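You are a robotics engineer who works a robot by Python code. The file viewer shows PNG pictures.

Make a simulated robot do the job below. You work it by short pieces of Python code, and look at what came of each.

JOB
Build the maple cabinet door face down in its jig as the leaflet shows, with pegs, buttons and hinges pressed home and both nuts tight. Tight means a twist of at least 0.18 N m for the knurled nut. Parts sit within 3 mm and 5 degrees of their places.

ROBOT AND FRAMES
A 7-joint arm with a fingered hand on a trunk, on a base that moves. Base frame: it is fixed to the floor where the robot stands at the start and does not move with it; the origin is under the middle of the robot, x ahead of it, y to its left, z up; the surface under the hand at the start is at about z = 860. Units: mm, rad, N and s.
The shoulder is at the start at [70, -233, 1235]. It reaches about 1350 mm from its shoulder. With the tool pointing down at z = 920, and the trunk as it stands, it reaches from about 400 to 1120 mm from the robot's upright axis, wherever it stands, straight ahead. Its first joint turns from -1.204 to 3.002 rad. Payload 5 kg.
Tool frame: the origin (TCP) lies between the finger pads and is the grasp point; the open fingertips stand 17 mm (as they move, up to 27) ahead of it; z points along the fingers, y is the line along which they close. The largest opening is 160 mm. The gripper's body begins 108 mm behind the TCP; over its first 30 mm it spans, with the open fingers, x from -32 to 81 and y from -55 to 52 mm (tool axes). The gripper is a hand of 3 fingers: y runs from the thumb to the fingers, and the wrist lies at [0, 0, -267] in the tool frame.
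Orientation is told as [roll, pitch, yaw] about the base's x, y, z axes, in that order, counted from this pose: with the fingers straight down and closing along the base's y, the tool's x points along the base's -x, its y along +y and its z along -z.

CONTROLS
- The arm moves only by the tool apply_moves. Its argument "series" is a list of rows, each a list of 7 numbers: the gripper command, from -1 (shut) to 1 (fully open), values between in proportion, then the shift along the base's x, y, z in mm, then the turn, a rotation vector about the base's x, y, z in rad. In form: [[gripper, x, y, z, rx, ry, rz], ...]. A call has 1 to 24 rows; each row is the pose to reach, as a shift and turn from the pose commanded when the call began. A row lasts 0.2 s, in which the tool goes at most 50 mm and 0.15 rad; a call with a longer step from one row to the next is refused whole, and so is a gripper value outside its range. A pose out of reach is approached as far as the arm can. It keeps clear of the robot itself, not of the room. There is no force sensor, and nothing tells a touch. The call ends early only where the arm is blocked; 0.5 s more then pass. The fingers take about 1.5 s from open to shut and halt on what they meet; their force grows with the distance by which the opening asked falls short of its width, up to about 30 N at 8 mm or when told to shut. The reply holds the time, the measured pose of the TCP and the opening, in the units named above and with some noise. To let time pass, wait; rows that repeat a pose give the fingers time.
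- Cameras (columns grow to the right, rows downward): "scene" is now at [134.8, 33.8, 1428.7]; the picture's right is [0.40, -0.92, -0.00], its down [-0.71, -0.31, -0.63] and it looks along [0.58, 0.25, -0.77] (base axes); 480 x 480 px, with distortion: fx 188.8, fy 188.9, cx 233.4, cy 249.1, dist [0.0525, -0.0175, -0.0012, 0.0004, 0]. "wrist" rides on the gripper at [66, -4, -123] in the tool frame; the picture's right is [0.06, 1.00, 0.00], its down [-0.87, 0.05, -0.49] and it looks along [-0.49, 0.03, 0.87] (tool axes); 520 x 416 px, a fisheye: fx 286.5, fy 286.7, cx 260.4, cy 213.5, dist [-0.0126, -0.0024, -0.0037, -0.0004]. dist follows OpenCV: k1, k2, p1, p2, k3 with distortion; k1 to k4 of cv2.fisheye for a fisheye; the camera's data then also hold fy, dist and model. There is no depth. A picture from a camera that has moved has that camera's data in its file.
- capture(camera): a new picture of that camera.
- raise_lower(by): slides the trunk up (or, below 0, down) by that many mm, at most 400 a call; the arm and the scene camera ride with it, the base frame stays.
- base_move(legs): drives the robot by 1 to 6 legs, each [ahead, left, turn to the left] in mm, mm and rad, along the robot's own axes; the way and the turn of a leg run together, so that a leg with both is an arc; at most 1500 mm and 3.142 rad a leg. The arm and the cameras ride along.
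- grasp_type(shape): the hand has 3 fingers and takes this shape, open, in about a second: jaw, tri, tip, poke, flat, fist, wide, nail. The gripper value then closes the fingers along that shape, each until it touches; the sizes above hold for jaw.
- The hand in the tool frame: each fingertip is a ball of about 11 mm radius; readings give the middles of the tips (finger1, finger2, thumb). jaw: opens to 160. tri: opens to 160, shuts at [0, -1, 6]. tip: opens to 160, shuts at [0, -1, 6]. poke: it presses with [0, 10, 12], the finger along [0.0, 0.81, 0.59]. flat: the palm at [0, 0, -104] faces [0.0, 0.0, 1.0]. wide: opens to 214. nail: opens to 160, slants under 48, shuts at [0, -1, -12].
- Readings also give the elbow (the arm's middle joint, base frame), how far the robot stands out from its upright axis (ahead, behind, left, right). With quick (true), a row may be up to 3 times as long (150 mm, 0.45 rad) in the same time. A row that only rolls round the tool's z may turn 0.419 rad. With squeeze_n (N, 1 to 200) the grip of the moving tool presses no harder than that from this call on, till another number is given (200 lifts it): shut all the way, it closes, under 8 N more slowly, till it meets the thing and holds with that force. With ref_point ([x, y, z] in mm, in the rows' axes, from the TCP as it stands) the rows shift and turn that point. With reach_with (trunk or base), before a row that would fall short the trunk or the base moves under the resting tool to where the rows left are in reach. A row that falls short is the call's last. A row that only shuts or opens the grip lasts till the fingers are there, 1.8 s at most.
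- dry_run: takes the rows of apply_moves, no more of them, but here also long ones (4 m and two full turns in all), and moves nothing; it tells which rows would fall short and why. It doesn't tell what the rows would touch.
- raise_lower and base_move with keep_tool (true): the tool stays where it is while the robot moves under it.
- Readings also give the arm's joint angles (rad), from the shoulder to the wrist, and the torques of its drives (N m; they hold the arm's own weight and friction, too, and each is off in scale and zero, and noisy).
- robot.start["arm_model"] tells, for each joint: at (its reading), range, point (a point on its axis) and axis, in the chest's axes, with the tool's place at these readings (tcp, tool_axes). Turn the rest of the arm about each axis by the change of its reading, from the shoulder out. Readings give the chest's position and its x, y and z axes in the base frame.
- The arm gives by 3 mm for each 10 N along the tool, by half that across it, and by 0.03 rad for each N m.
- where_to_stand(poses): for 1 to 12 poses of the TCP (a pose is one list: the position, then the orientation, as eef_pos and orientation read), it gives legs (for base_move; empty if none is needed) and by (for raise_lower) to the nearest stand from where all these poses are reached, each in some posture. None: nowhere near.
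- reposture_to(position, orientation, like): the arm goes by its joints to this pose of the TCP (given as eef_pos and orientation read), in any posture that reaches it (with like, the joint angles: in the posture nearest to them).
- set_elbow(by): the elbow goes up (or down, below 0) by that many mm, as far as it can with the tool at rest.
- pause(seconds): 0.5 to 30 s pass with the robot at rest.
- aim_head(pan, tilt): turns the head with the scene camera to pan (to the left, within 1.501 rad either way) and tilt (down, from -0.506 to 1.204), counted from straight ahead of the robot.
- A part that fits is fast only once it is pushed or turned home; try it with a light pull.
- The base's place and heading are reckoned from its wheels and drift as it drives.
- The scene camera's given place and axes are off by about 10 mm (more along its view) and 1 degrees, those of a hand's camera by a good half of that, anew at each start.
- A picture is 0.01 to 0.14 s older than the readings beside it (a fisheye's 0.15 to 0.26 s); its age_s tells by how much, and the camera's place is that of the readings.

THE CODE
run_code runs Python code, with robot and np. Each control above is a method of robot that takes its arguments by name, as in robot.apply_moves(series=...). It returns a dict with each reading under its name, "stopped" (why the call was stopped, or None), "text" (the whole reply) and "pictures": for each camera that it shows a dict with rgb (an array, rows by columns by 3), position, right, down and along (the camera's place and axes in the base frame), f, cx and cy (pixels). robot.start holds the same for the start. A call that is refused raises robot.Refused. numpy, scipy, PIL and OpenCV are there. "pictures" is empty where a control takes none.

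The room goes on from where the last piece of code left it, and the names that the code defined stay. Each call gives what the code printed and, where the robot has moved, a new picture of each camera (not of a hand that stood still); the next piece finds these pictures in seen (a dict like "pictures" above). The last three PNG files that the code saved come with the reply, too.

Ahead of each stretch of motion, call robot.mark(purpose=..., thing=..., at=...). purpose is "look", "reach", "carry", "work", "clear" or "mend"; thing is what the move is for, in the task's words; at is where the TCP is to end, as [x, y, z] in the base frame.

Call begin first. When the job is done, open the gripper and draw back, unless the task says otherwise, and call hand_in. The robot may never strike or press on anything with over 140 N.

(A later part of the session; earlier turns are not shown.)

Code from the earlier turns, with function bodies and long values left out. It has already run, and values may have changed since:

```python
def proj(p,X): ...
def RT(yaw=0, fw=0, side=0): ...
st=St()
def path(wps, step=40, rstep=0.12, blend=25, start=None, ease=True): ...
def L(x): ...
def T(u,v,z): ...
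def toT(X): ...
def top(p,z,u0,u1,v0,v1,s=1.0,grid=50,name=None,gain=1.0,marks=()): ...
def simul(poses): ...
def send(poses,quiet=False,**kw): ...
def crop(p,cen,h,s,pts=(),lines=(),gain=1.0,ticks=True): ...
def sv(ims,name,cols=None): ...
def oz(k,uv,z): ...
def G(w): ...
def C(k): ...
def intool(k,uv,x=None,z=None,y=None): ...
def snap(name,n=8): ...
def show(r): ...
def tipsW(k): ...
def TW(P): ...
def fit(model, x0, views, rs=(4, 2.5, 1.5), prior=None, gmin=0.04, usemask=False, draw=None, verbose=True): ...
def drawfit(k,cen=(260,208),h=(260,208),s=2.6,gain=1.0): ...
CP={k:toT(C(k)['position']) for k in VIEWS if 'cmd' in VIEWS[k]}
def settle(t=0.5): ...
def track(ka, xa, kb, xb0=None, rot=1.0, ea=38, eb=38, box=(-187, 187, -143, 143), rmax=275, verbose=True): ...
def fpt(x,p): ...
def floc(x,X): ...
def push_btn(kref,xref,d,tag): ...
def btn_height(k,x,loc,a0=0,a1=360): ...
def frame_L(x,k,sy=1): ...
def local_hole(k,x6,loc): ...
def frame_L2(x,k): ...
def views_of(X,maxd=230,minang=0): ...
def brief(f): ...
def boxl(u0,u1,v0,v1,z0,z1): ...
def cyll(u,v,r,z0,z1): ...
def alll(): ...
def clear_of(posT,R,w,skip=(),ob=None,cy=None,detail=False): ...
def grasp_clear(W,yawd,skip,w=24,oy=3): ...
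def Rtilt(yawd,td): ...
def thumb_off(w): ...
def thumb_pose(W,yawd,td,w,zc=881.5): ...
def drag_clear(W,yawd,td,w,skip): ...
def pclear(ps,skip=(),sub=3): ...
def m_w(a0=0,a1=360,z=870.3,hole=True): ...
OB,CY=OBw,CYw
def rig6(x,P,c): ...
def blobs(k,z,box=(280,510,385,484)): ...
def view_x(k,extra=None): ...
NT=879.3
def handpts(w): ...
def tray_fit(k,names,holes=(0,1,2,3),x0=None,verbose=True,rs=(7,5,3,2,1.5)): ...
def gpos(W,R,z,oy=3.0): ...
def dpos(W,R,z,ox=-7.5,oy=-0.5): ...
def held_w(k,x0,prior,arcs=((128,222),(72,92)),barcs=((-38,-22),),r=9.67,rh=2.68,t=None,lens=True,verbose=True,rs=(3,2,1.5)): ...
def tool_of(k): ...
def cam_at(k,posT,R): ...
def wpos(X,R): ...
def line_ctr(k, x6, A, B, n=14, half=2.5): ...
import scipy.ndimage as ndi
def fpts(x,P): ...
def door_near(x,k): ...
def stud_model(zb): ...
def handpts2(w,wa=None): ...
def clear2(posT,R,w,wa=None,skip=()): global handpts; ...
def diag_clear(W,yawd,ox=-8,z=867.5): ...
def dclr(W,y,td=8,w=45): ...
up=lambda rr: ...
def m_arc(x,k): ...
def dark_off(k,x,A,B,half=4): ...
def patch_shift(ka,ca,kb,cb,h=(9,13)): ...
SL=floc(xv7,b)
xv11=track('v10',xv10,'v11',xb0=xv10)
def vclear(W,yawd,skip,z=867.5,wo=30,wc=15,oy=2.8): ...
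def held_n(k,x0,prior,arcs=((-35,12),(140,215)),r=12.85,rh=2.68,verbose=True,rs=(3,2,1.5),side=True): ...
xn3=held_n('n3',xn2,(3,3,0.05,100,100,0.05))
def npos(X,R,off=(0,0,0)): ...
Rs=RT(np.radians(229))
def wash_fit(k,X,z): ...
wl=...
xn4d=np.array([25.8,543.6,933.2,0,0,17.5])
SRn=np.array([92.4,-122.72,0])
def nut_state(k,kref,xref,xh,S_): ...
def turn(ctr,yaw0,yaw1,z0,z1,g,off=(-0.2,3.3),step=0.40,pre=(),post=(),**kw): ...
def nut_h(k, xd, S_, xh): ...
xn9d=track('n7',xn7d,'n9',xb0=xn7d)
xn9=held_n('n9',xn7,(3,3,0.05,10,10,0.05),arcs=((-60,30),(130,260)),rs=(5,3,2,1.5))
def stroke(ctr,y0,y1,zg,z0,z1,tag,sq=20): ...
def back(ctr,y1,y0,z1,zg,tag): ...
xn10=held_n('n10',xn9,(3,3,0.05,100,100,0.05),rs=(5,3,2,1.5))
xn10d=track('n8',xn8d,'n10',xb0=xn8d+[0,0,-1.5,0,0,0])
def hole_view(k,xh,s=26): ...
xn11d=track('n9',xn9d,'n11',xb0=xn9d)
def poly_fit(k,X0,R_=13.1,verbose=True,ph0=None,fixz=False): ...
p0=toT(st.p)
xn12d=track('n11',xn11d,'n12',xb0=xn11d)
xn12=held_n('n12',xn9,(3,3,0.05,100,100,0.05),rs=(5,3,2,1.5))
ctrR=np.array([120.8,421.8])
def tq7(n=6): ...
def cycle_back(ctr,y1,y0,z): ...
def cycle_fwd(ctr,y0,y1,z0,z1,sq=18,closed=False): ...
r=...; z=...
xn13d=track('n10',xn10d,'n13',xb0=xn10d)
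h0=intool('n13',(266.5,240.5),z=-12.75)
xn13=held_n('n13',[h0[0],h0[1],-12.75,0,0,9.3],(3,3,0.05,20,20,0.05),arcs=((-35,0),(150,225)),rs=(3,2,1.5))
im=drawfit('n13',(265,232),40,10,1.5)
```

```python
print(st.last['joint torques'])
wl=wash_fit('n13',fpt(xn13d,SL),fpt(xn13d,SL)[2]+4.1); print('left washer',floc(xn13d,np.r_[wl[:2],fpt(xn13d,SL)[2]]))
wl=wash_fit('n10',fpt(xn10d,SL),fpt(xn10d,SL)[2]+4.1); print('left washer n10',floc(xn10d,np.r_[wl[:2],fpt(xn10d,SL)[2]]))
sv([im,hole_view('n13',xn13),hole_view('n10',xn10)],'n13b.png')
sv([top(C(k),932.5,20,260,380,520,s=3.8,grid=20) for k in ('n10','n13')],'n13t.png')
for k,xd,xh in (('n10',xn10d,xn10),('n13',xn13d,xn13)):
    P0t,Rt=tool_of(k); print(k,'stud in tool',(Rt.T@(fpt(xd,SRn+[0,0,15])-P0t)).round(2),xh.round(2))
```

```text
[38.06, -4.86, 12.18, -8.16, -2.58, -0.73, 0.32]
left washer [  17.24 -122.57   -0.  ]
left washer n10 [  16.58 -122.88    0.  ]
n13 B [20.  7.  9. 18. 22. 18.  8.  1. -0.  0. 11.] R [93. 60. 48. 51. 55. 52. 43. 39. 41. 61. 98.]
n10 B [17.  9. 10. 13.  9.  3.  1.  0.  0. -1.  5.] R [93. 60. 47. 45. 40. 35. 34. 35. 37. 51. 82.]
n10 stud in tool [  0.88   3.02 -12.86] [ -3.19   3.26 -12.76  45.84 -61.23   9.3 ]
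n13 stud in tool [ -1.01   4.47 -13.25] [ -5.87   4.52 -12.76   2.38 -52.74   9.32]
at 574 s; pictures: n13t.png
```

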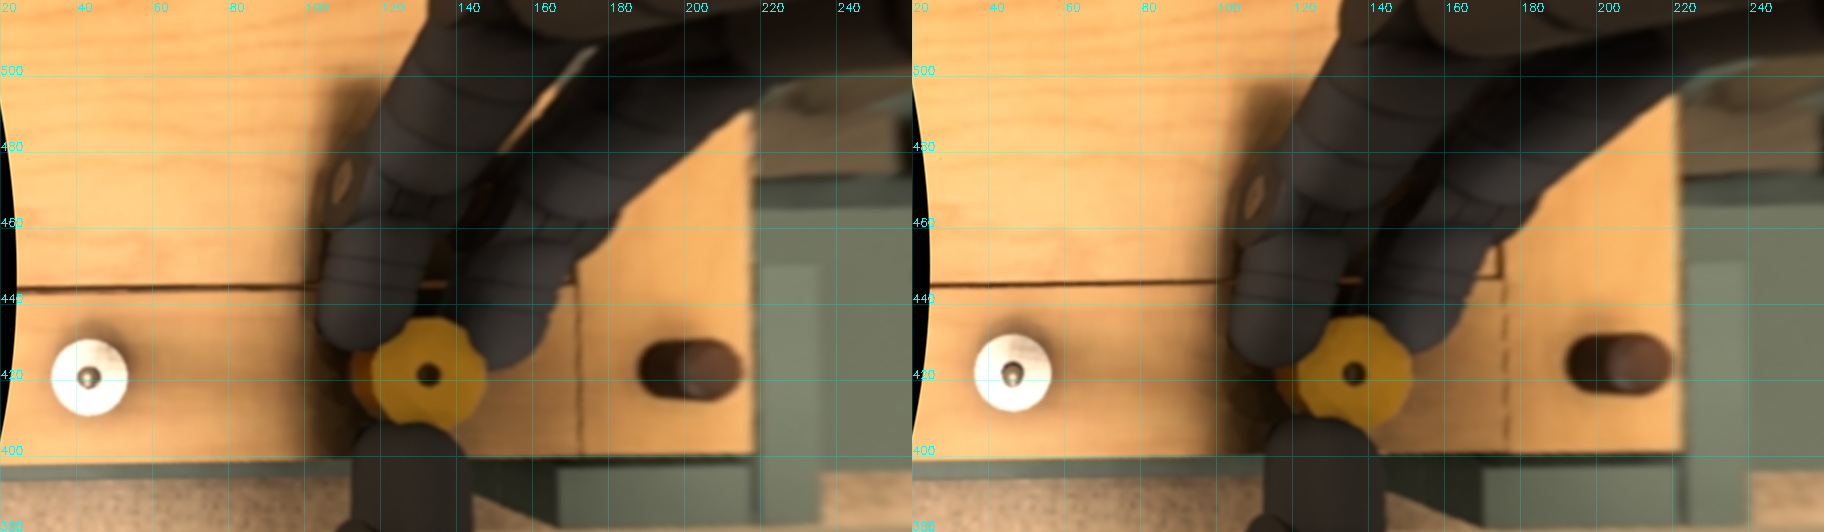

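```python
cycle_back(ctrR,-99,229,934.5)
settle(); snap('n14',12); CP['n14']=toT(C('n14')['position'])
xn14d=track('n11',xn11d,'n14',xb0=xn11d)
def free_nut(k,xd,S_,hguess=18):
    P0t,Rt=tool_of(k); A=Rt.T@(fpt(xd,S_+[0,0,hguess])-P0t)
    xh=held_n(k,[A[0],A[1],A[2],0,0,9.3],(3,3,0.05,10,10,0.05),arcs=((-60,30),(130,260)),rs=(5,3,2,1.5),verbose=False); h=nut_h(k,xd,S_,xh)
    X=poly_fit(k,P0t+Rt@xh[:3],verbose=False); print(k,'by position',h,'by size',floc(xd,X[:3]).round(2),'phase',round(X[3]%30,1)); return xh,X
xn14,X14=free_nut('n14',xn14d,SRn); im=drawfit('n14',(265,228),38,11,1.4)
for k,xd in (('n9',xn9d),('n11',xn11d),('n14',xn14d)):
    wl=wash_fit(k,fpt(xd,SL),fpt(xd,SL)[2]+4.1); print(k,'left washer',floc(xd,np.r_[wl[:2],fpt(xd,SL)[2]]).round(2))
sv([im,hole_view('n14',xn14),hole_view('n11',held_n('n11',xn9,(3,3,0.05,10,10,0.05),arcs=((-60,30),(130,260)),rs=(5,3,2,1.5),verbose=False))],'n14.png')
```

```text
t 578.7 cmd [118.48 419.44 934.5 ] read-cmd [-2.9  0.2  1.1] fk-cmd [-3.2 -2.4 25.2] rot [-6.  1.  6.] w 28.1 elb 367.0 q [ 2.52  0.52 -2.21  2.23 -1.01  0.57 -2.82] tq [34.38, -6.38, 13.98, -8.06, 0.02, 0.22, 0.21]
n14 cam-cmd [-3.45 -1.1   0.22] read-cmd [-2.99  0.27  1.1 ] fk-cmd [-3.22 -2.39 25.17] tips [[15.6, 24.4, -12.2], [-14.6, 24.2, -11.3], [-0.2, -26.2, -13.7]] w 28.1
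track [ 26.36 543.95 933.06   2.62  -5.15  15.63] n 25936 med 0.37 rms 10.36
n14 by position (np.float64(19.53), 0.07) by size [  93.81 -123.58   17.07] phase 19.2
n9 left washer [  15.91 -122.81    0.  ]
n11 left washer [  15.99 -122.87    0.  ]
n14 left washer [  16.24 -123.08    0.  ]
n14 B [35. 25. 20. 21. 22. 18.  8.  1. -1.  4. 19.] R [100.  71.  56.  55.  56.  52.  44.  38.  42.  71. 114.]
n11 B [21. 11.  4.  4.  3.  2.  1.  0.  0. -1. 11.] R [ 99.  66.  45.  38.  37.  37.  39.  39.  43.  61. 101.]
at 579 s; pictures: scene, wrist
```

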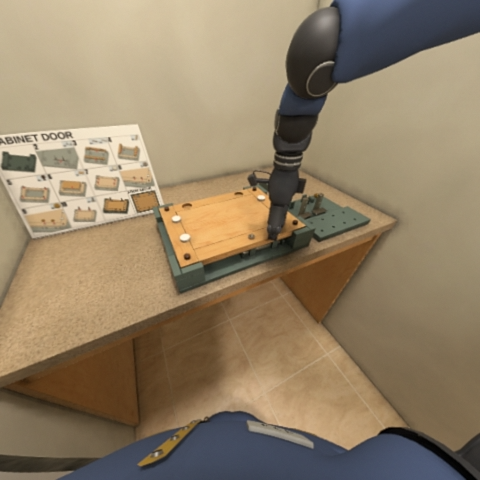

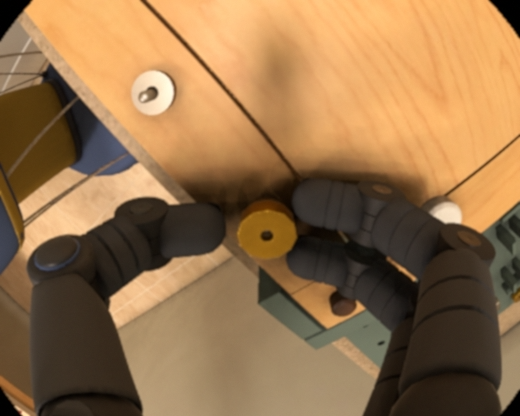

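View /workdir/runs/start0/n14.png

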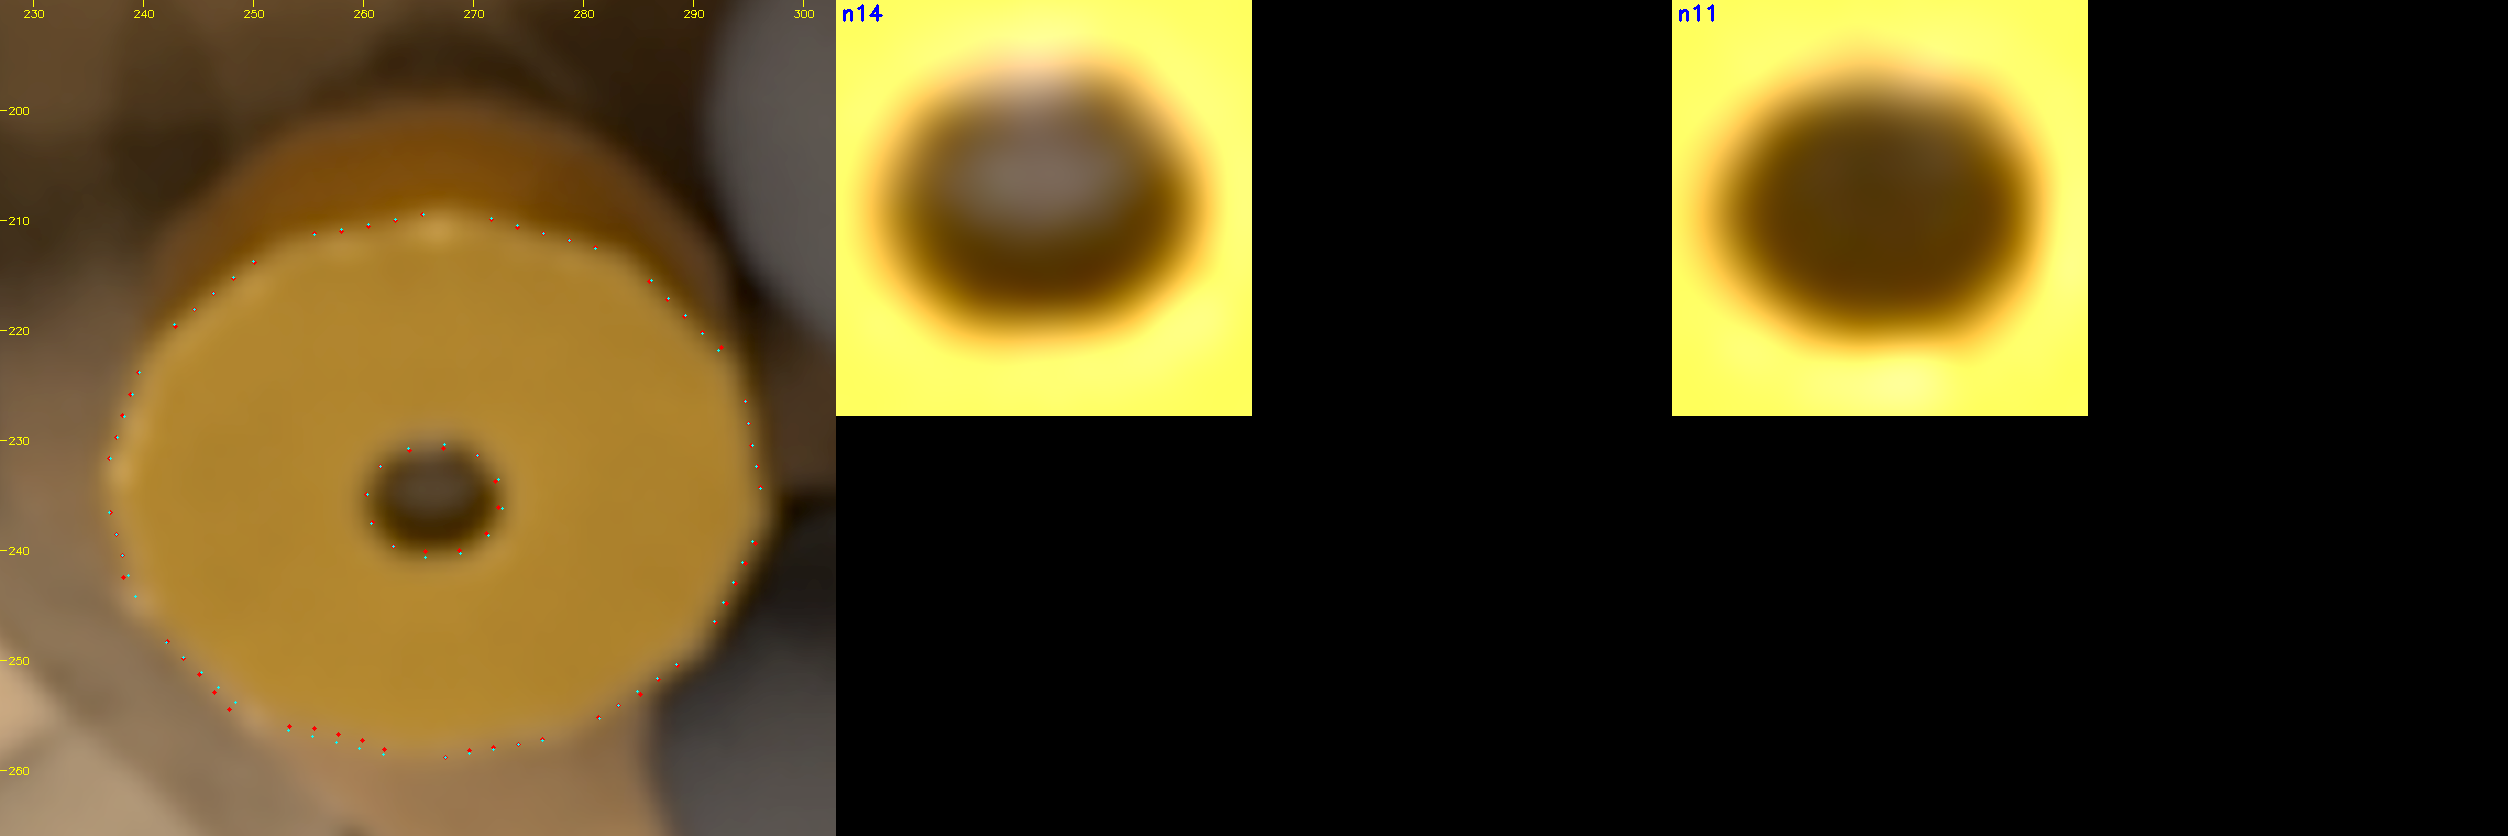

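```python
ctrR=np.array([120.9,422.3])
def hand_phase(k,xh0):
    # polygon angle in the tool frame from the free parts of the rim
    P0t,Rt=tool_of(k); R_=13.1
    def m(x,kk):
        P=[];Tn=[]
        for a in np.radians(np.r_[np.arange(-48,8,2.5),np.arange(152,228,2.5),np.arange(72,104,3)]):
            b=(np.degrees(a)-x[3])%30-15; rr=R_*np.cos(np.radians(15))/np.cos(np.radians(b)); nrm=a-np.radians(b)
            P.append([x[0]+rr*np.cos(a),x[1]+rr*np.sin(a),x[2]]); Tn.append([-np.sin(nrm),np.cos(nrm),0])
        for a in np.radians(np.arange(0,360,30)):
            P.append([x[0]+2.68*np.cos(a),x[1]+2.68*np.sin(a),x[2]]); Tn.append([-np.sin(a),np.cos(a),0])
        return P0t+np.array(P)@Rt.T,np.array(Tn)@Rt.T,np.zeros(len(P))
    x=fit(m,[xh0[0],xh0[1],xh0[2],0],[k],rs=(6,4,3,2),prior=(4,4,0.05,0.01),gmin=0.015,verbose=False)
    obs=fit.obs[k] if isinstance(fit.obs,dict) else None
    res=[]
    for ph in range(0,30,5):
        xx=fit(m,[x[0],x[1],x[2],ph],[k],rs=(1.5,1.2),prior=(4,4,3,8),gmin=0.015,verbose=False)
        P,Tn,_=m(xx,k); uv=proj(C(k),TW(P)); t=proj(C(k),TW(P+0.1*Tn))-uv; t/=np.linalg.norm(t,axis=1)[:,None]; nn=np.c_[-t[:,1],t[:,0]]; im=C(k)['rgb'].astype(float)
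        sc=np.sqrt(sum((ndi.map_coordinates(im[...,c],(uv+0.5*nn).T[::-1],order=1)-ndi.map_coordinates(im[...,c],(uv-0.5*nn).T[::-1],order=1))**2 for c in range(3))).mean()
        res.append((sc,xx))
    xx=max(res,key=lambda r:r[0])[1]; fit(m,xx,[k],rs=(1.2,),prior=(4,4,3,8),gmin=0.015,verbose=False)
    return np.r_[xx[:3],xx[3]%30].round(1)
yaw=229; ims=[]
r=turn(ctrR,229,184,934.2,934.1,-1.0,pre=[(-1.0,934.2)]*2,step=0.27,squeeze_n=200); yaw=184
settle(); snap('n15',10); CP['n15']=toT(C('n15')['position']); print('tq',r['joint torques'][6],st.last['joint torques'][6])
print(hand_phase('n15',xn14)); ims.append(drawfit('n15',(265,230),40,9,1.5))
sv(ims+[crop(C('n14'),(265,230),40,9,gain=1.5)],'n15.png')
```

```text
t 581.3 cmd [117.59 422.27 934.1 ] read-cmd [-2.6  2.5 -1.1] fk-cmd [-4.  -0.8 24.8] rot [-4.  3. 14.] w 11.8 elb 375.0 q [ 2.48  0.53 -2.17  2.22 -1.05  0.56 -2.04] tq [35.7, -6.75, 13.17, -5.15, -1.33, 2.39, 0.52]
n15 cam-cmd [-4.18  2.39 -1.04] read-cmd [-2.76  2.46 -0.7 ] fk-cmd [-3.93 -0.68 25.34] tips [[13.5, 9.2, -13.2], [-14.7, 21.1, -11.2], [0.6, -17.1, -15.7]] w 11.2
tq 0.52 0.48
[ -6.4   4.5 -13.1  16. ]
at 582 s; pictures: scene, wrist, n15.png
```

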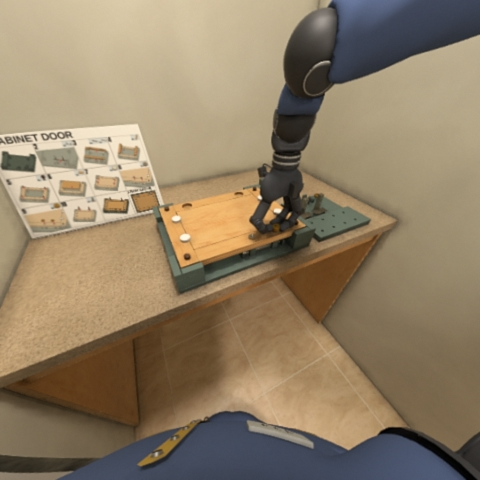

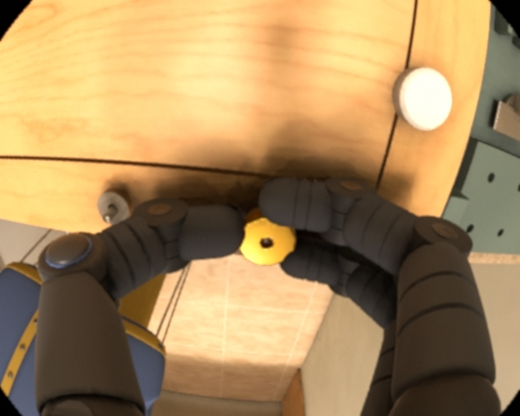

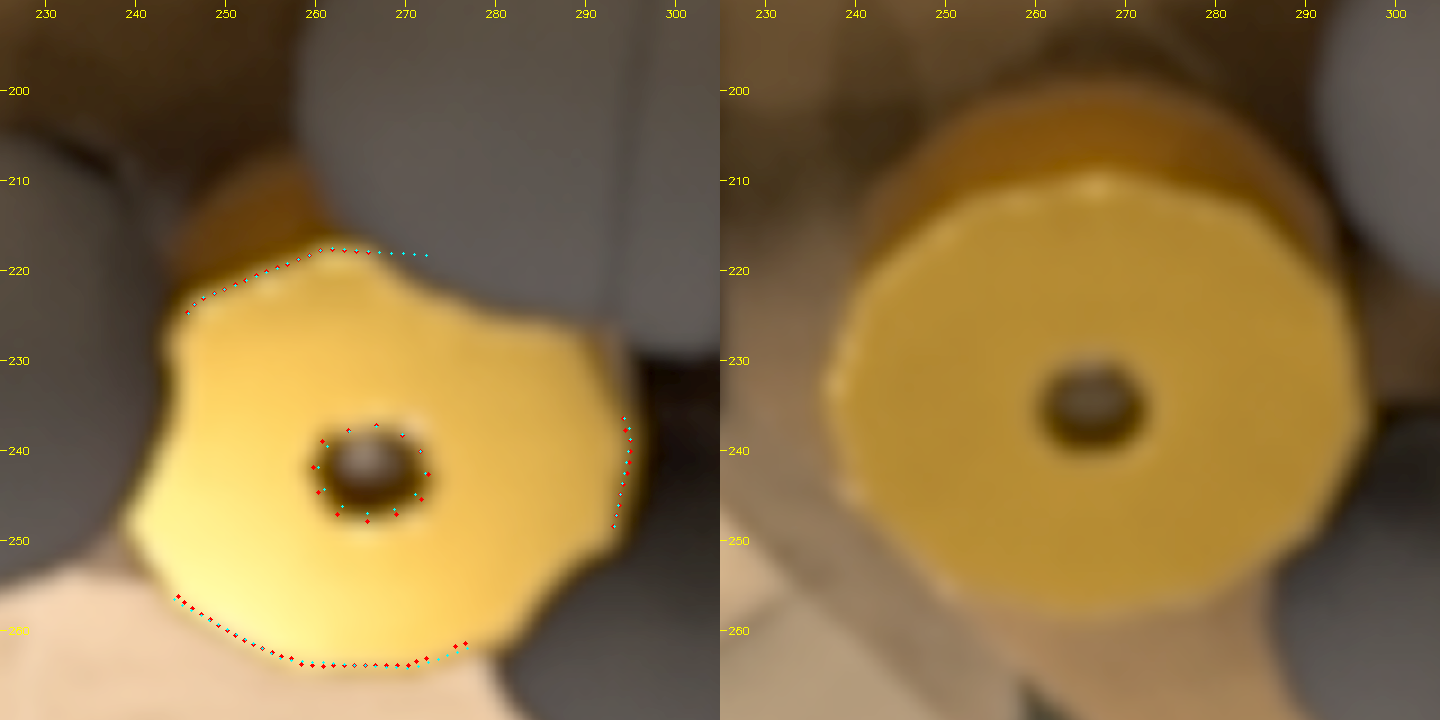

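```python
r=turn(ctrR,184,164,934.1,934.1,-1.0,step=0.2); t1=r['joint torques'][6]
settle(); snap('n16',10); CP['n16']=toT(C('n16')['position']); print('tq',t1,st.last['joint torques'][6])
print(hand_phase('n16',[-6.4,4.5,-13.1])); 
sv([drawfit('n16',(265,235),40,9,1.3)],'n16.png')
```

```text
t 582.7 cmd [117.78 423.4  934.1 ] read-cmd [-1.6  3.6  0.5] fk-cmd [-3.  -0.8 25.8] rot [-3. -0.  3.] w 9.9 elb 379.0 q [ 2.47  0.54 -2.15  2.22 -1.07  0.56 -1.69] tq [35.22, -7.28, 14.47, -2.35, -0.59, 3.99, 0.22]
n16 cam-cmd [-2.87  1.78 -1.58] read-cmd [-1.73  3.55  0.5 ] fk-cmd [-3.01 -0.81 25.81] tips [[15.1, 7.1, -13.5], [-14.7, 21.1, -11.2], [0.9, -15.5, -16.2]] w 9.9
tq 0.22 0.42
[ -6.9   5.  -13.   26.8]
at 583 s; pictures: scene, wrist, n16.png
```

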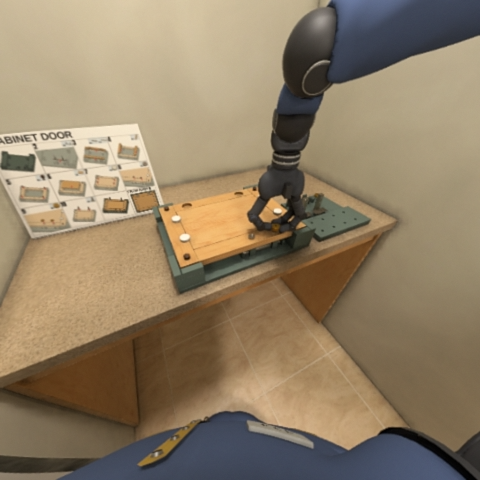

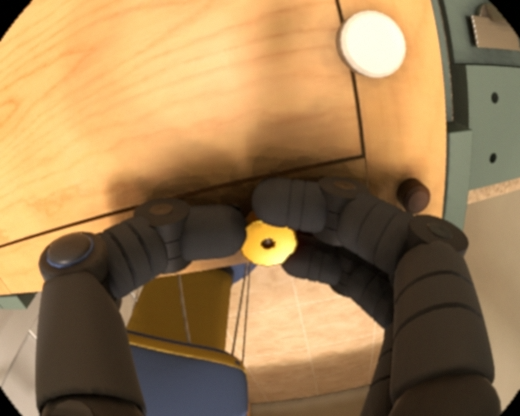

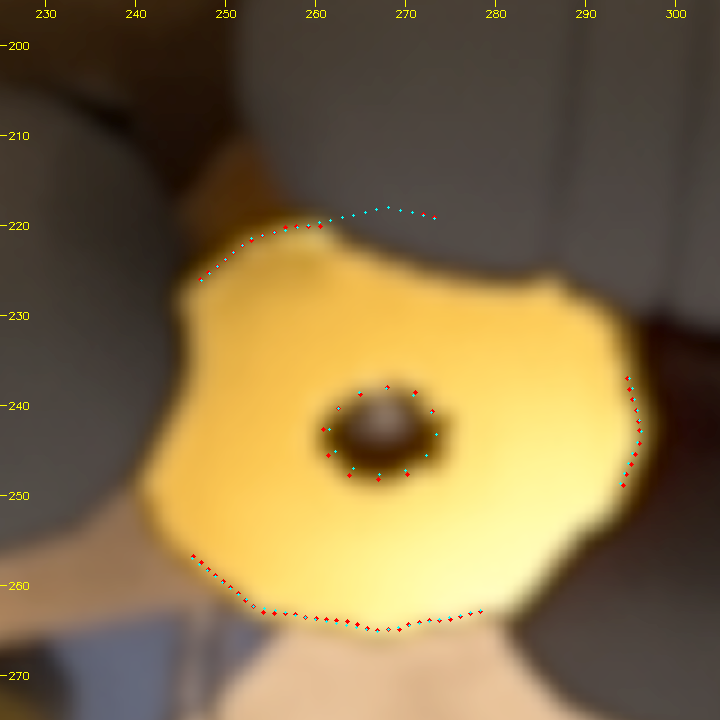

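```python
p1=toT(st.p); R1_=st.R.copy()
robot.mark(purpose='clear',thing='first knurled nut',at=L(T(*(p1+[0,0,32]))))
send([(T(*p1),R1_,G(30)),(T(*(p1+[0,0,12])),R1_,G(31)),(T(*(p1+[0,0,32])),R1_,G(31))],quiet=True)
CY.pop('nut1',None); N2=np.array([472.2,609.9])
Rn=RT(np.radians(150)); ph=gpos(N2,Rn,877,2.8); p0=toT(st.p)
wps=[(T(p0[0]+45,p0[1]+25,980),RT(np.radians(162)),G(31)),(T(ph[0]-25,ph[1]-12,980),Rn,G(31)),(T(ph[0],ph[1],945),Rn,G(31)),(T(*ph),Rn,G(31))]
ps=path(wps,step=44,rstep=0.14,blend=20)
print(len(ps),simul(ps),pclear(ps))
robot.mark(purpose='reach',thing='second knurled nut',at=L(T(ph[0],ph[1],865)))
send(ps)
settle(); snap('m1',10); CP['m1']=toT(C('m1')['position'])
x6=tray_fit('m1',['nut2'],holes=(0,1,2,3),x0=(0,0,-1.5,-6,0,0))
xn=fit(m_w(z=NT+x6[2]),[N2[0]+x6[0],N2[1]+x6[1],12.8,2.6],['m1'],rs=(3,2,1.5))
print(tipsW('m1'))
sv([drawfit('m1',(250,225),(140,110),4.2,1.5)],'m1.png')
```

```text
13 (array([ 2.24,  0.51, -2.5 ,  1.41, -1.12,  0.65, -2.27]), np.float64(412.5619366667242), np.float64(0.005329475597987898)) (np.float64(6.9), 'nut2', 'fb0', 12)
t 588.1 cmd [469.78 611.3  877.  ] read-cmd [-3.6  0.6 -0.5] fk-cmd [-5.5 -3.8 27.8] rot [-2.  2.  2.] w 32.1 elb 429.0 q [ 2.2   0.56 -2.39  1.41 -1.22  0.59 -2.31] tq [52.93, -9.71, 15.86, -7.87, 0.0, 0.13, 0.21]
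m1 cam-cmd [-3.79 -0.3   0.39] read-cmd [-3.36  0.73 -0.7 ] fk-cmd [-5.69 -3.17 27.78] tips [[15.2, 25.6, -12.5], [-14.8, 25.7, -12.1], [0.5, -27.5, -14.4]] w 32.1
fit [-0.06  0.15 -1.38 -7.91  2.54 -0.29] sd [0.11 0.26 0.32 1.97 2.36 0.64] n 83 med px 0.19
fit [472.26 610.35  12.58   2.87] sd [0.05 0.05 0.04 0.06] n 41 med px 0.25
[[499.58 611.77 889.4 ]
 [484.75 585.7  889.09]
 [446.21 625.43 891.45]]
at 589 s; pictures: scene, wrist, m1.png
```

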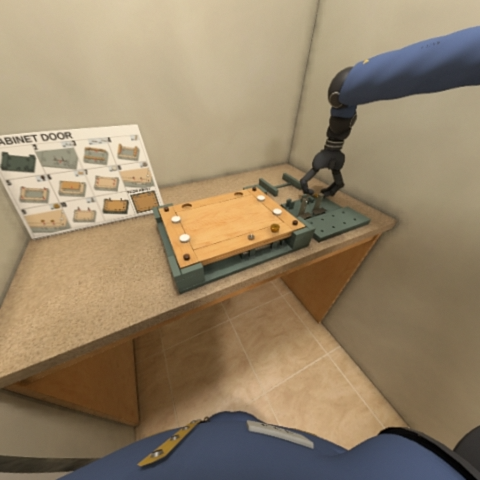

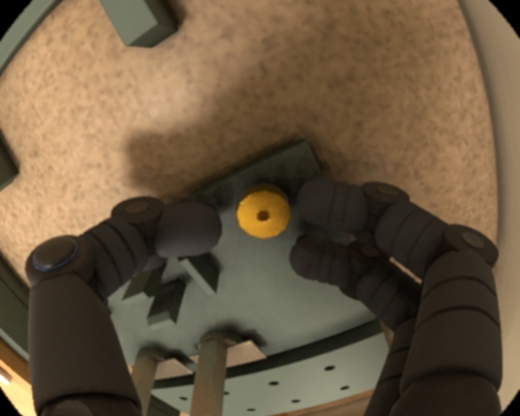

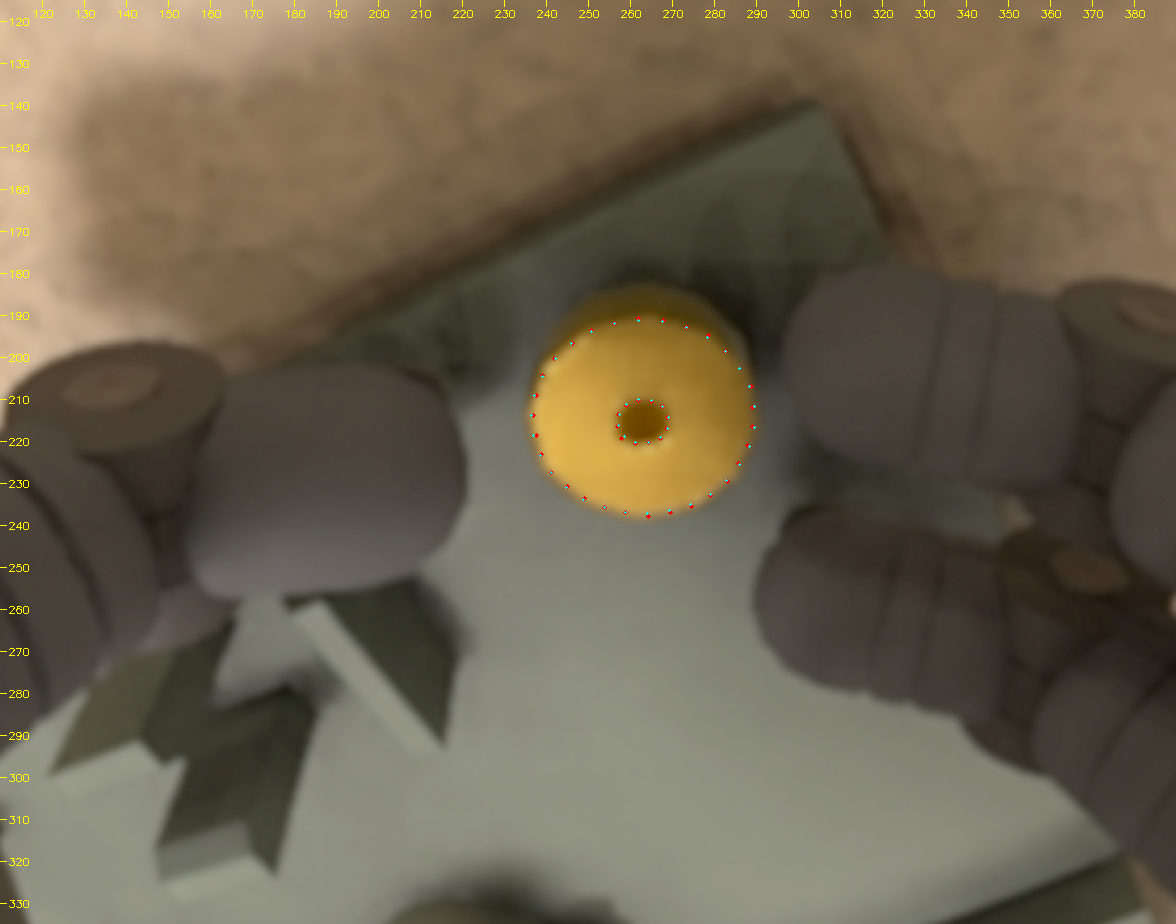

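```python
pg=gpos(xn[:2],Rn,865.2,3.0)
send([(T(*(pg+[0,0,4])),Rn,G(30)),(T(*pg),Rn,G(29))],quiet=True); show(st.last)
send([(T(*pg),Rn,G(9))]*2,squeeze_n=12)
robot.mark(purpose='carry',thing='second knurled nut',at=L(T(43.7,421.4,940)))
send([(T(*(pg+[0,0,z])),Rn,G(9)) for z in (0.5,4,11,21)])
settle(); snap('m3',12); CP['m3']=toT(C('m3')['position'])
xm3=held_n('m3',xn3,(3,3,0.05,100,100,0.05),rs=(5,3,2,1.5))
sv([drawfit('m3',(263,226),42,9,1.6)],'m3.png')
```

```text
t 589.4 cmd [469.66 611.85 865.2 ] read-cmd [-2.5  0.1  1.2] fk-cmd [-5.2 -2.5 27. ] rot [-2.  3.  2.] w 29.1 elb 428.0 q [ 2.19  0.56 -2.38  1.41 -1.21  0.58 -2.3 ] tq [51.34, -9.61, 15.09, -7.2, -0.03, 0.23, 0.18]
t 590.3 cmd [469.66 611.85 865.2 ] read-cmd [-2.2  0.8  0.7] fk-cmd [-5.  -3.1 27. ] rot [-2.  3.  2.] w 18.8 elb 428.0 q [ 2.19  0.56 -2.38  1.41 -1.21  0.58 -2.3 ] tq [52.3, -10.46, 15.8, -7.26, 0.13, 0.25, 0.2]
t 591.5 cmd [469.66 611.85 886.2 ] read-cmd [-2.   1.3  0.5] fk-cmd [-4.9 -3.4 26. ] rot [0. 2. 2.] w 15.4 elb 426.0 q [ 2.21  0.55 -2.38  1.4  -1.23  0.59 -2.32] tq [51.91, -10.92, 15.37, -8.38, -0.06, 0.24, 0.18]
m3 cam-cmd [-4.86  0.89  0.47] read-cmd [-1.86  1.38  0.  ] fk-cmd [-4.49 -3.19 26.24] tips [[14.7, 17.0, -11.6], [-15.1, 18.7, -11.8], [-0.1, -19.5, -13.5]] w 15.4
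fit [ -1.1    3.04 -12.71  -8.22   0.4    9.21] sd [ 0.05  0.05  0.05 19.28  6.79  0.05] n 52 med px 0.3
at 592 s; pictures: scene, wrist, m3.png
```

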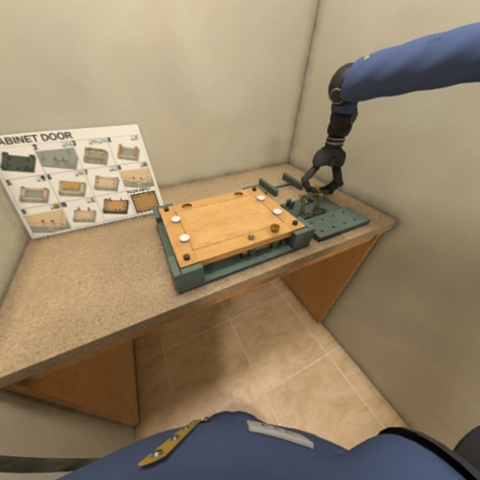

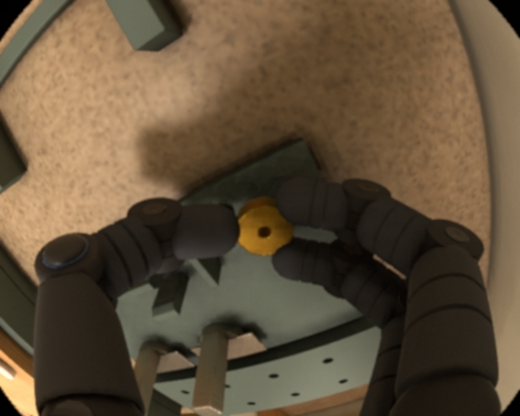

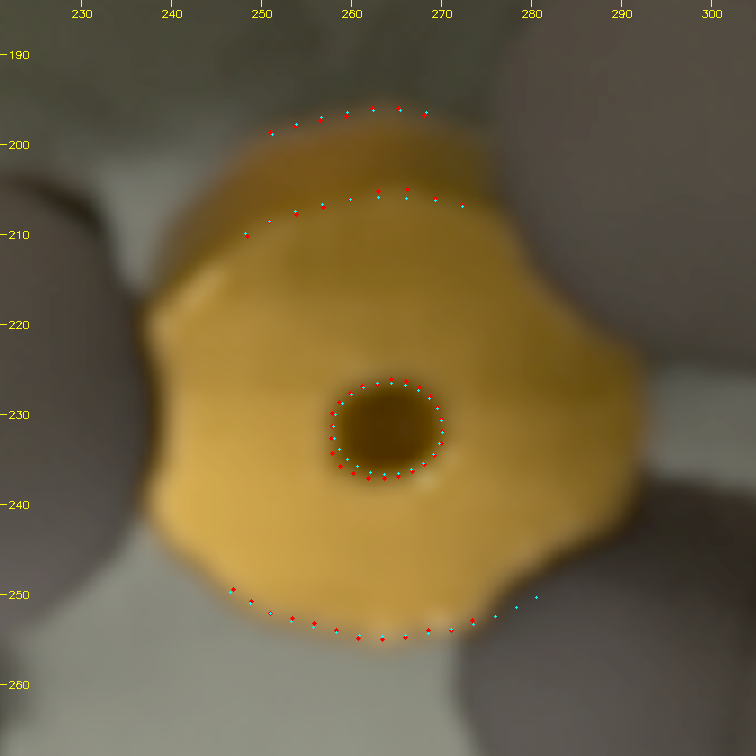

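```python
NH=np.array([-1.1,3.05,-1.4])
Rs=RT(np.radians(238))
ph=npos((44.2,421.2,948.2),Rs,(9,0,20))
p0=toT(st.p); g=G(9)
wps=[(T(p0[0],p0[1],945),RT(np.radians(155)),g),(T(p0[0]-35,p0[1]-18,977),RT(np.radians(162)),g),(T(ph[0]+45,ph[1]+20,978),RT(np.radians(231)),g),(T(*ph),Rs,g)]
ps=path(wps,step=42,rstep=0.14,blend=20)
print(len(ps),pclear(ps,('nut2',)))
q7=[round(float(simul(ps[:i])[0][6]),2) for i in range(1,len(ps)+1)]; print(q7)
assert min(q7)>-2.95
send(ps)
settle(); snap('m4',12); CP['m4']=toT(C('m4')['position'])
xm4=held_n('m4',xm3,(3,3,0.05,100,100,0.05))
sv([crop(C('m4'),(263,205),(45,55),9,gain=1.4),top(C('m4'),933,-150,160,385,600,s=4,grid=20)],'m4.png')
```

```text
14 (np.float64(20.3), 'stop', 'th0', 0)
[-2.37, -2.45, -2.5, -2.55, -2.58, -2.62, -2.66, -2.7, -2.74, -2.77, -2.81, -2.84, -2.84, -2.83]
t 595.3 cmd [ 49.28 414.43 966.8 ] read-cmd [-1.8  0.  -0.2] fk-cmd [-3.8 -3.  25.1] rot [ 1. -1. -1.] w 14.7 elb 343.0 q [ 2.5   0.47 -2.05  2.25 -1.04  0.62 -2.83] tq [34.03, -3.45, 13.74, -9.13, 0.03, 0.25, 0.23]
m4 cam-cmd [-5.38 -1.78 -1.41] read-cmd [-1.92  0.18 -0.1 ] fk-cmd [-4.22 -3.11 24.2 ] tips [[14.7, 17.0, -11.6], [-15.5, 18.7, -11.6], [-0.1, -19.5, -13.5]] w 14.7
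fit [ -1.14   2.76 -12.71   5.57  20.22   9.19] sd [ 0.05  0.04  0.05 16.78  5.9   0.05] n 51 med px 0.13
at 596 s; pictures: scene, wrist
```

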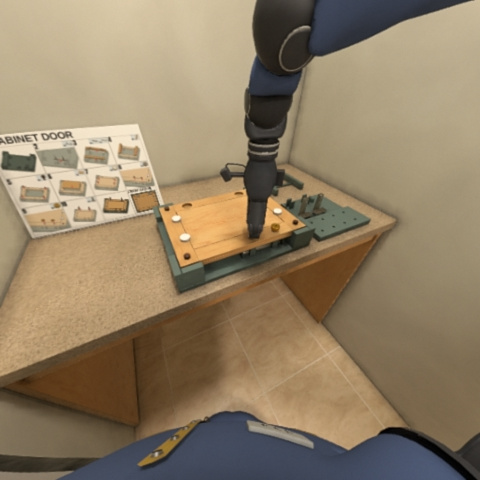

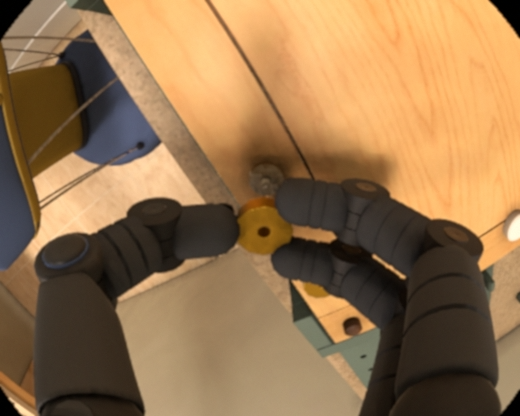

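View /workdir/runs/start0/m4.png

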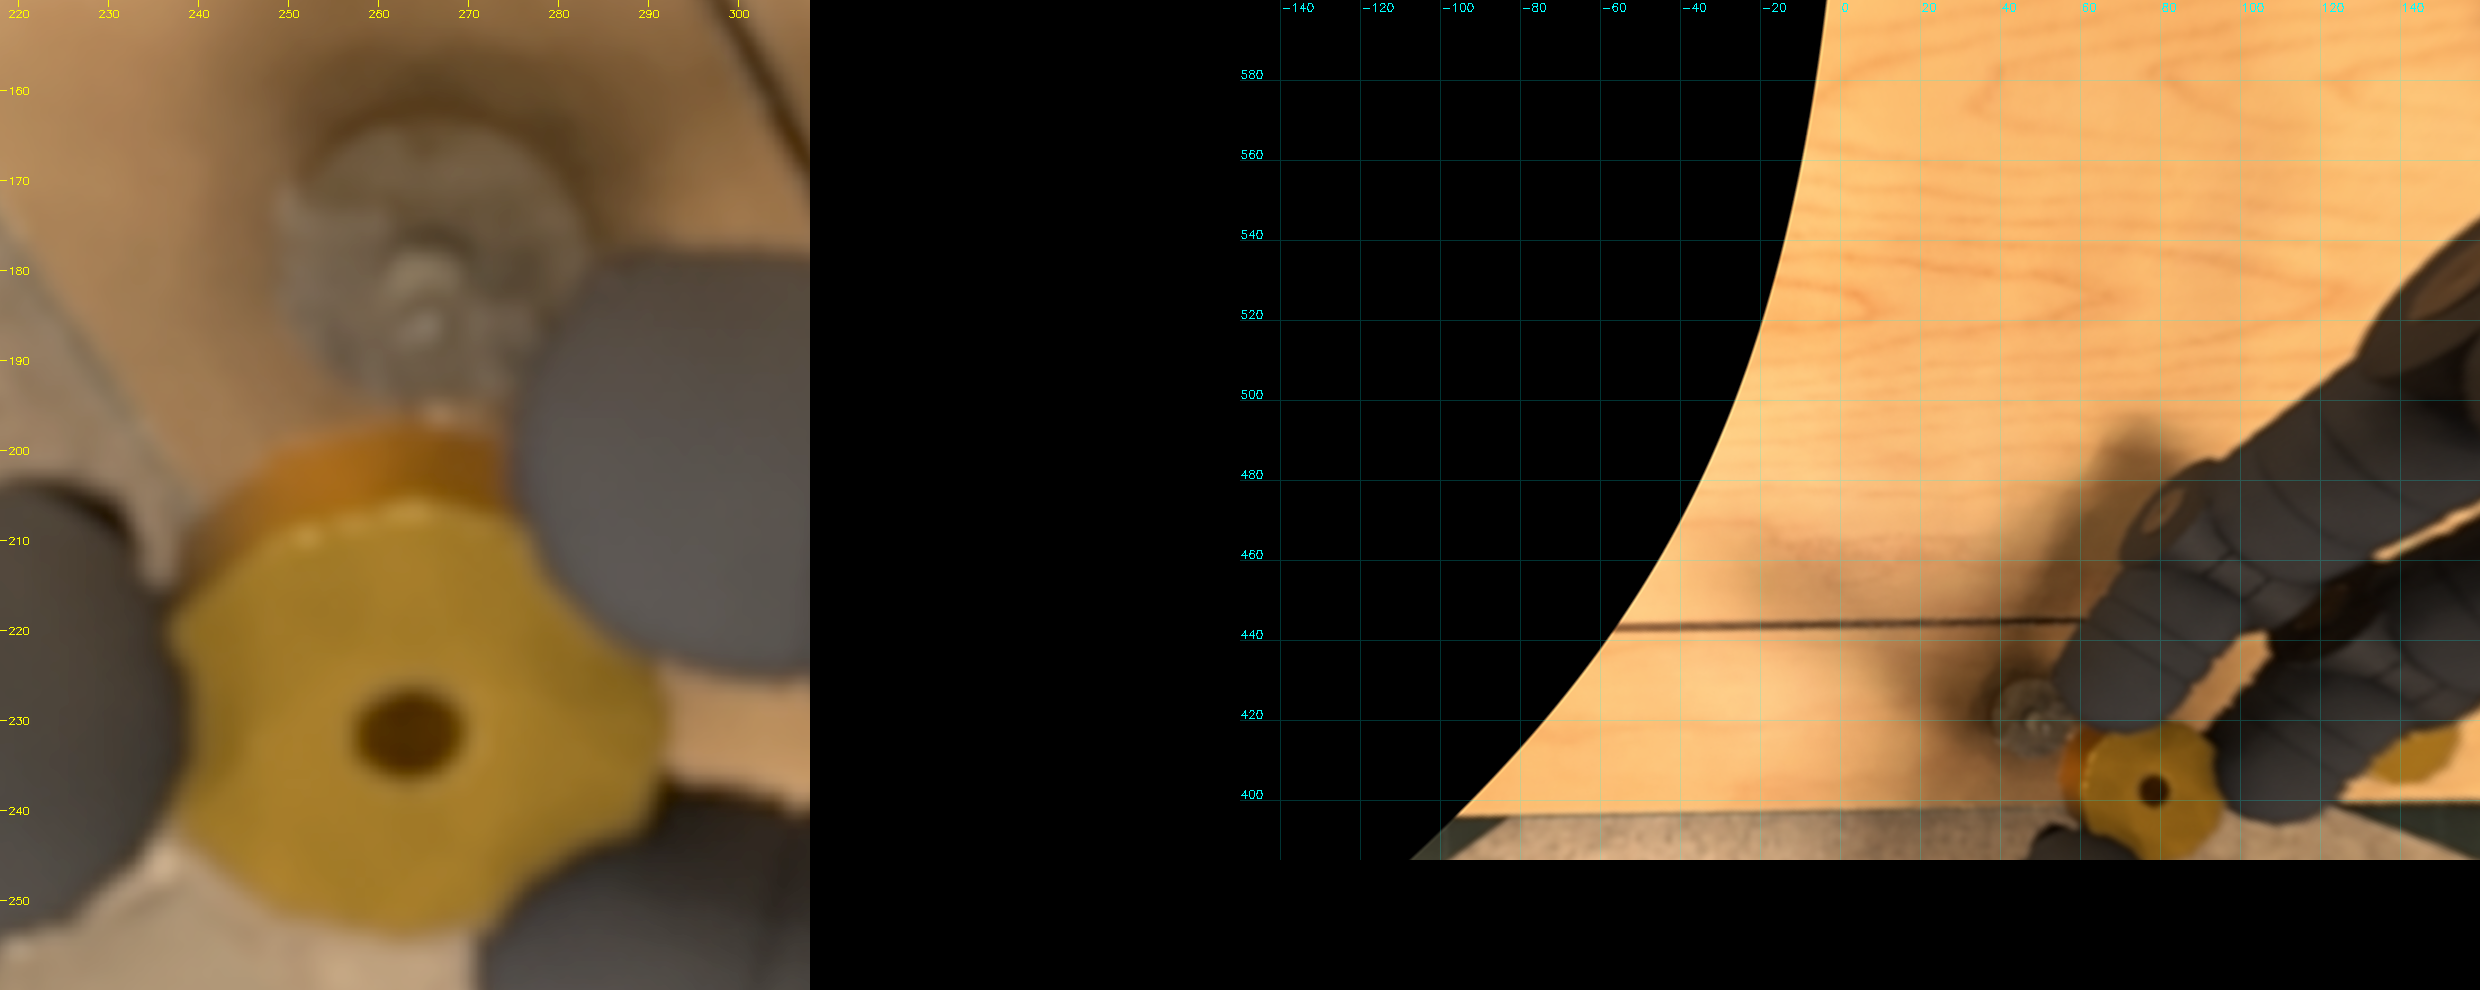

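```python
xm4d=track('n4',xn4d,'m4',xb0=np.array([26.5,543.8,934,0,0,16]))
xm4b=track('v11',xv11,'m4',xb0=np.array([26.5,543.8,934,0,0,16]))
for z in (933,934,935):
    x=np.array([26.5,543.8,z,0,0,16.0])
    print(z,[round(dark_off('m4',x,*l),2) for l in (((-70,-99.2,0),(-30,-99.2,0)),((-20,-99.2,0),(20,-99.2,0)),((143.6,-20,0),(143.6,30,0)))], floc(x,oz('m4',(264.4,186.4),z+12.8)).round(2), floc(x,oz('m4',(265.7,179.3),z+4.1)).round(2))
```

```text
track [ 27.01 543.87 934.1   16.72   5.04  23.65] n 17294 med 1.19 rms 6.98
track [ 26.74 543.44 934.73   0.6    3.96  20.63] n 18792 med 0.88 rms 11.13
933 [np.float64(-0.28), np.float64(-0.28), np.float64(-2.83)] [  17.78 -123.94   12.8 ] [  17.78 -122.96    4.1 ]
934 [np.float64(-0.25), np.float64(-0.25), np.float64(-1.77)] [  17.38 -123.74   12.8 ] [  17.41 -122.78    4.1 ]
935 [np.float64(-0.22), np.float64(-0.22), np.float64(-0.63)] [  16.98 -123.53   12.8 ] [  17.03 -122.59    4.1 ]
at 596 s; pictures: none, as the robot has not moved
```

```python
xm4d=np.array([26.5,543.8,934.1,0,0,16.0]); SLn=np.array([17.35,-123.6,0])
NH=np.array([-1.1,2.75,-1.4])
Xs=fpt(xm4d,SLn+[0,0,15]); pt=npos(Xs,Rs,(0,0,2.0)); p0=toT(st.p); g=G(9)
send([(T(*(p0*0.45+pt*0.55+[0,0,1.5])),Rs,g),(T(*(pt+[0,0,2.5])),Rs,g),(T(*pt),Rs,g)])
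xm5d,xm5,Rt,tip=nut_state('m5','m4',xm4d,xm4,SLn)
Xs=fpt(xm5d,SLn)
sv([crop(C('m5'),(263,215),(45,45),9,gain=1.7),crop(C('m5'),(263,215),(45,45),9,gain=1.7,lines=cyll(Xs[0],Xs[1],2.4,Xs[2],Xs[2]+12.6)+cyll(Xs[0],Xs[1],9.7,Xs[2],Xs[2]+4.1))],'m5.png')
```

```text
t 596.7 cmd [ 43.44 418.74 949.7 ] read-cmd [-3.9 -0.8  0.7] fk-cmd [-4.4 -3.  26.1] rot [ 1. -1. -1.] w 14.7 elb 343.0 q [ 2.48  0.45 -2.05  2.25 -1.03  0.59 -2.81] tq [34.88, -2.79, 13.53, -8.44, 0.05, 0.15, 0.19]
m5 cam-cmd [-4.94 -1.71  0.59] read-cmd [-4.01 -0.79  0.8 ] fk-cmd [-3.92 -3.   26.35] tips [[14.7, 17.0, -11.6], [-15.5, 18.7, -11.6], [-0.1, -19.5, -13.5]] w 14.7
track [ 26.53 543.9  933.05  -1.04  -1.49  16.37] n 36777 med 0.42 rms 6.15
fit [ -1.1    2.73 -12.7   15.05  22.77   9.19] sd [ 0.04  0.04  0.05 16.49  5.6   0.05] n 52 med px 0.15
tip in tool [-1.08  2.88  1.49] rel [0.02 0.13 2.89]
at 597 s; pictures: scene, wrist, m5.png
```

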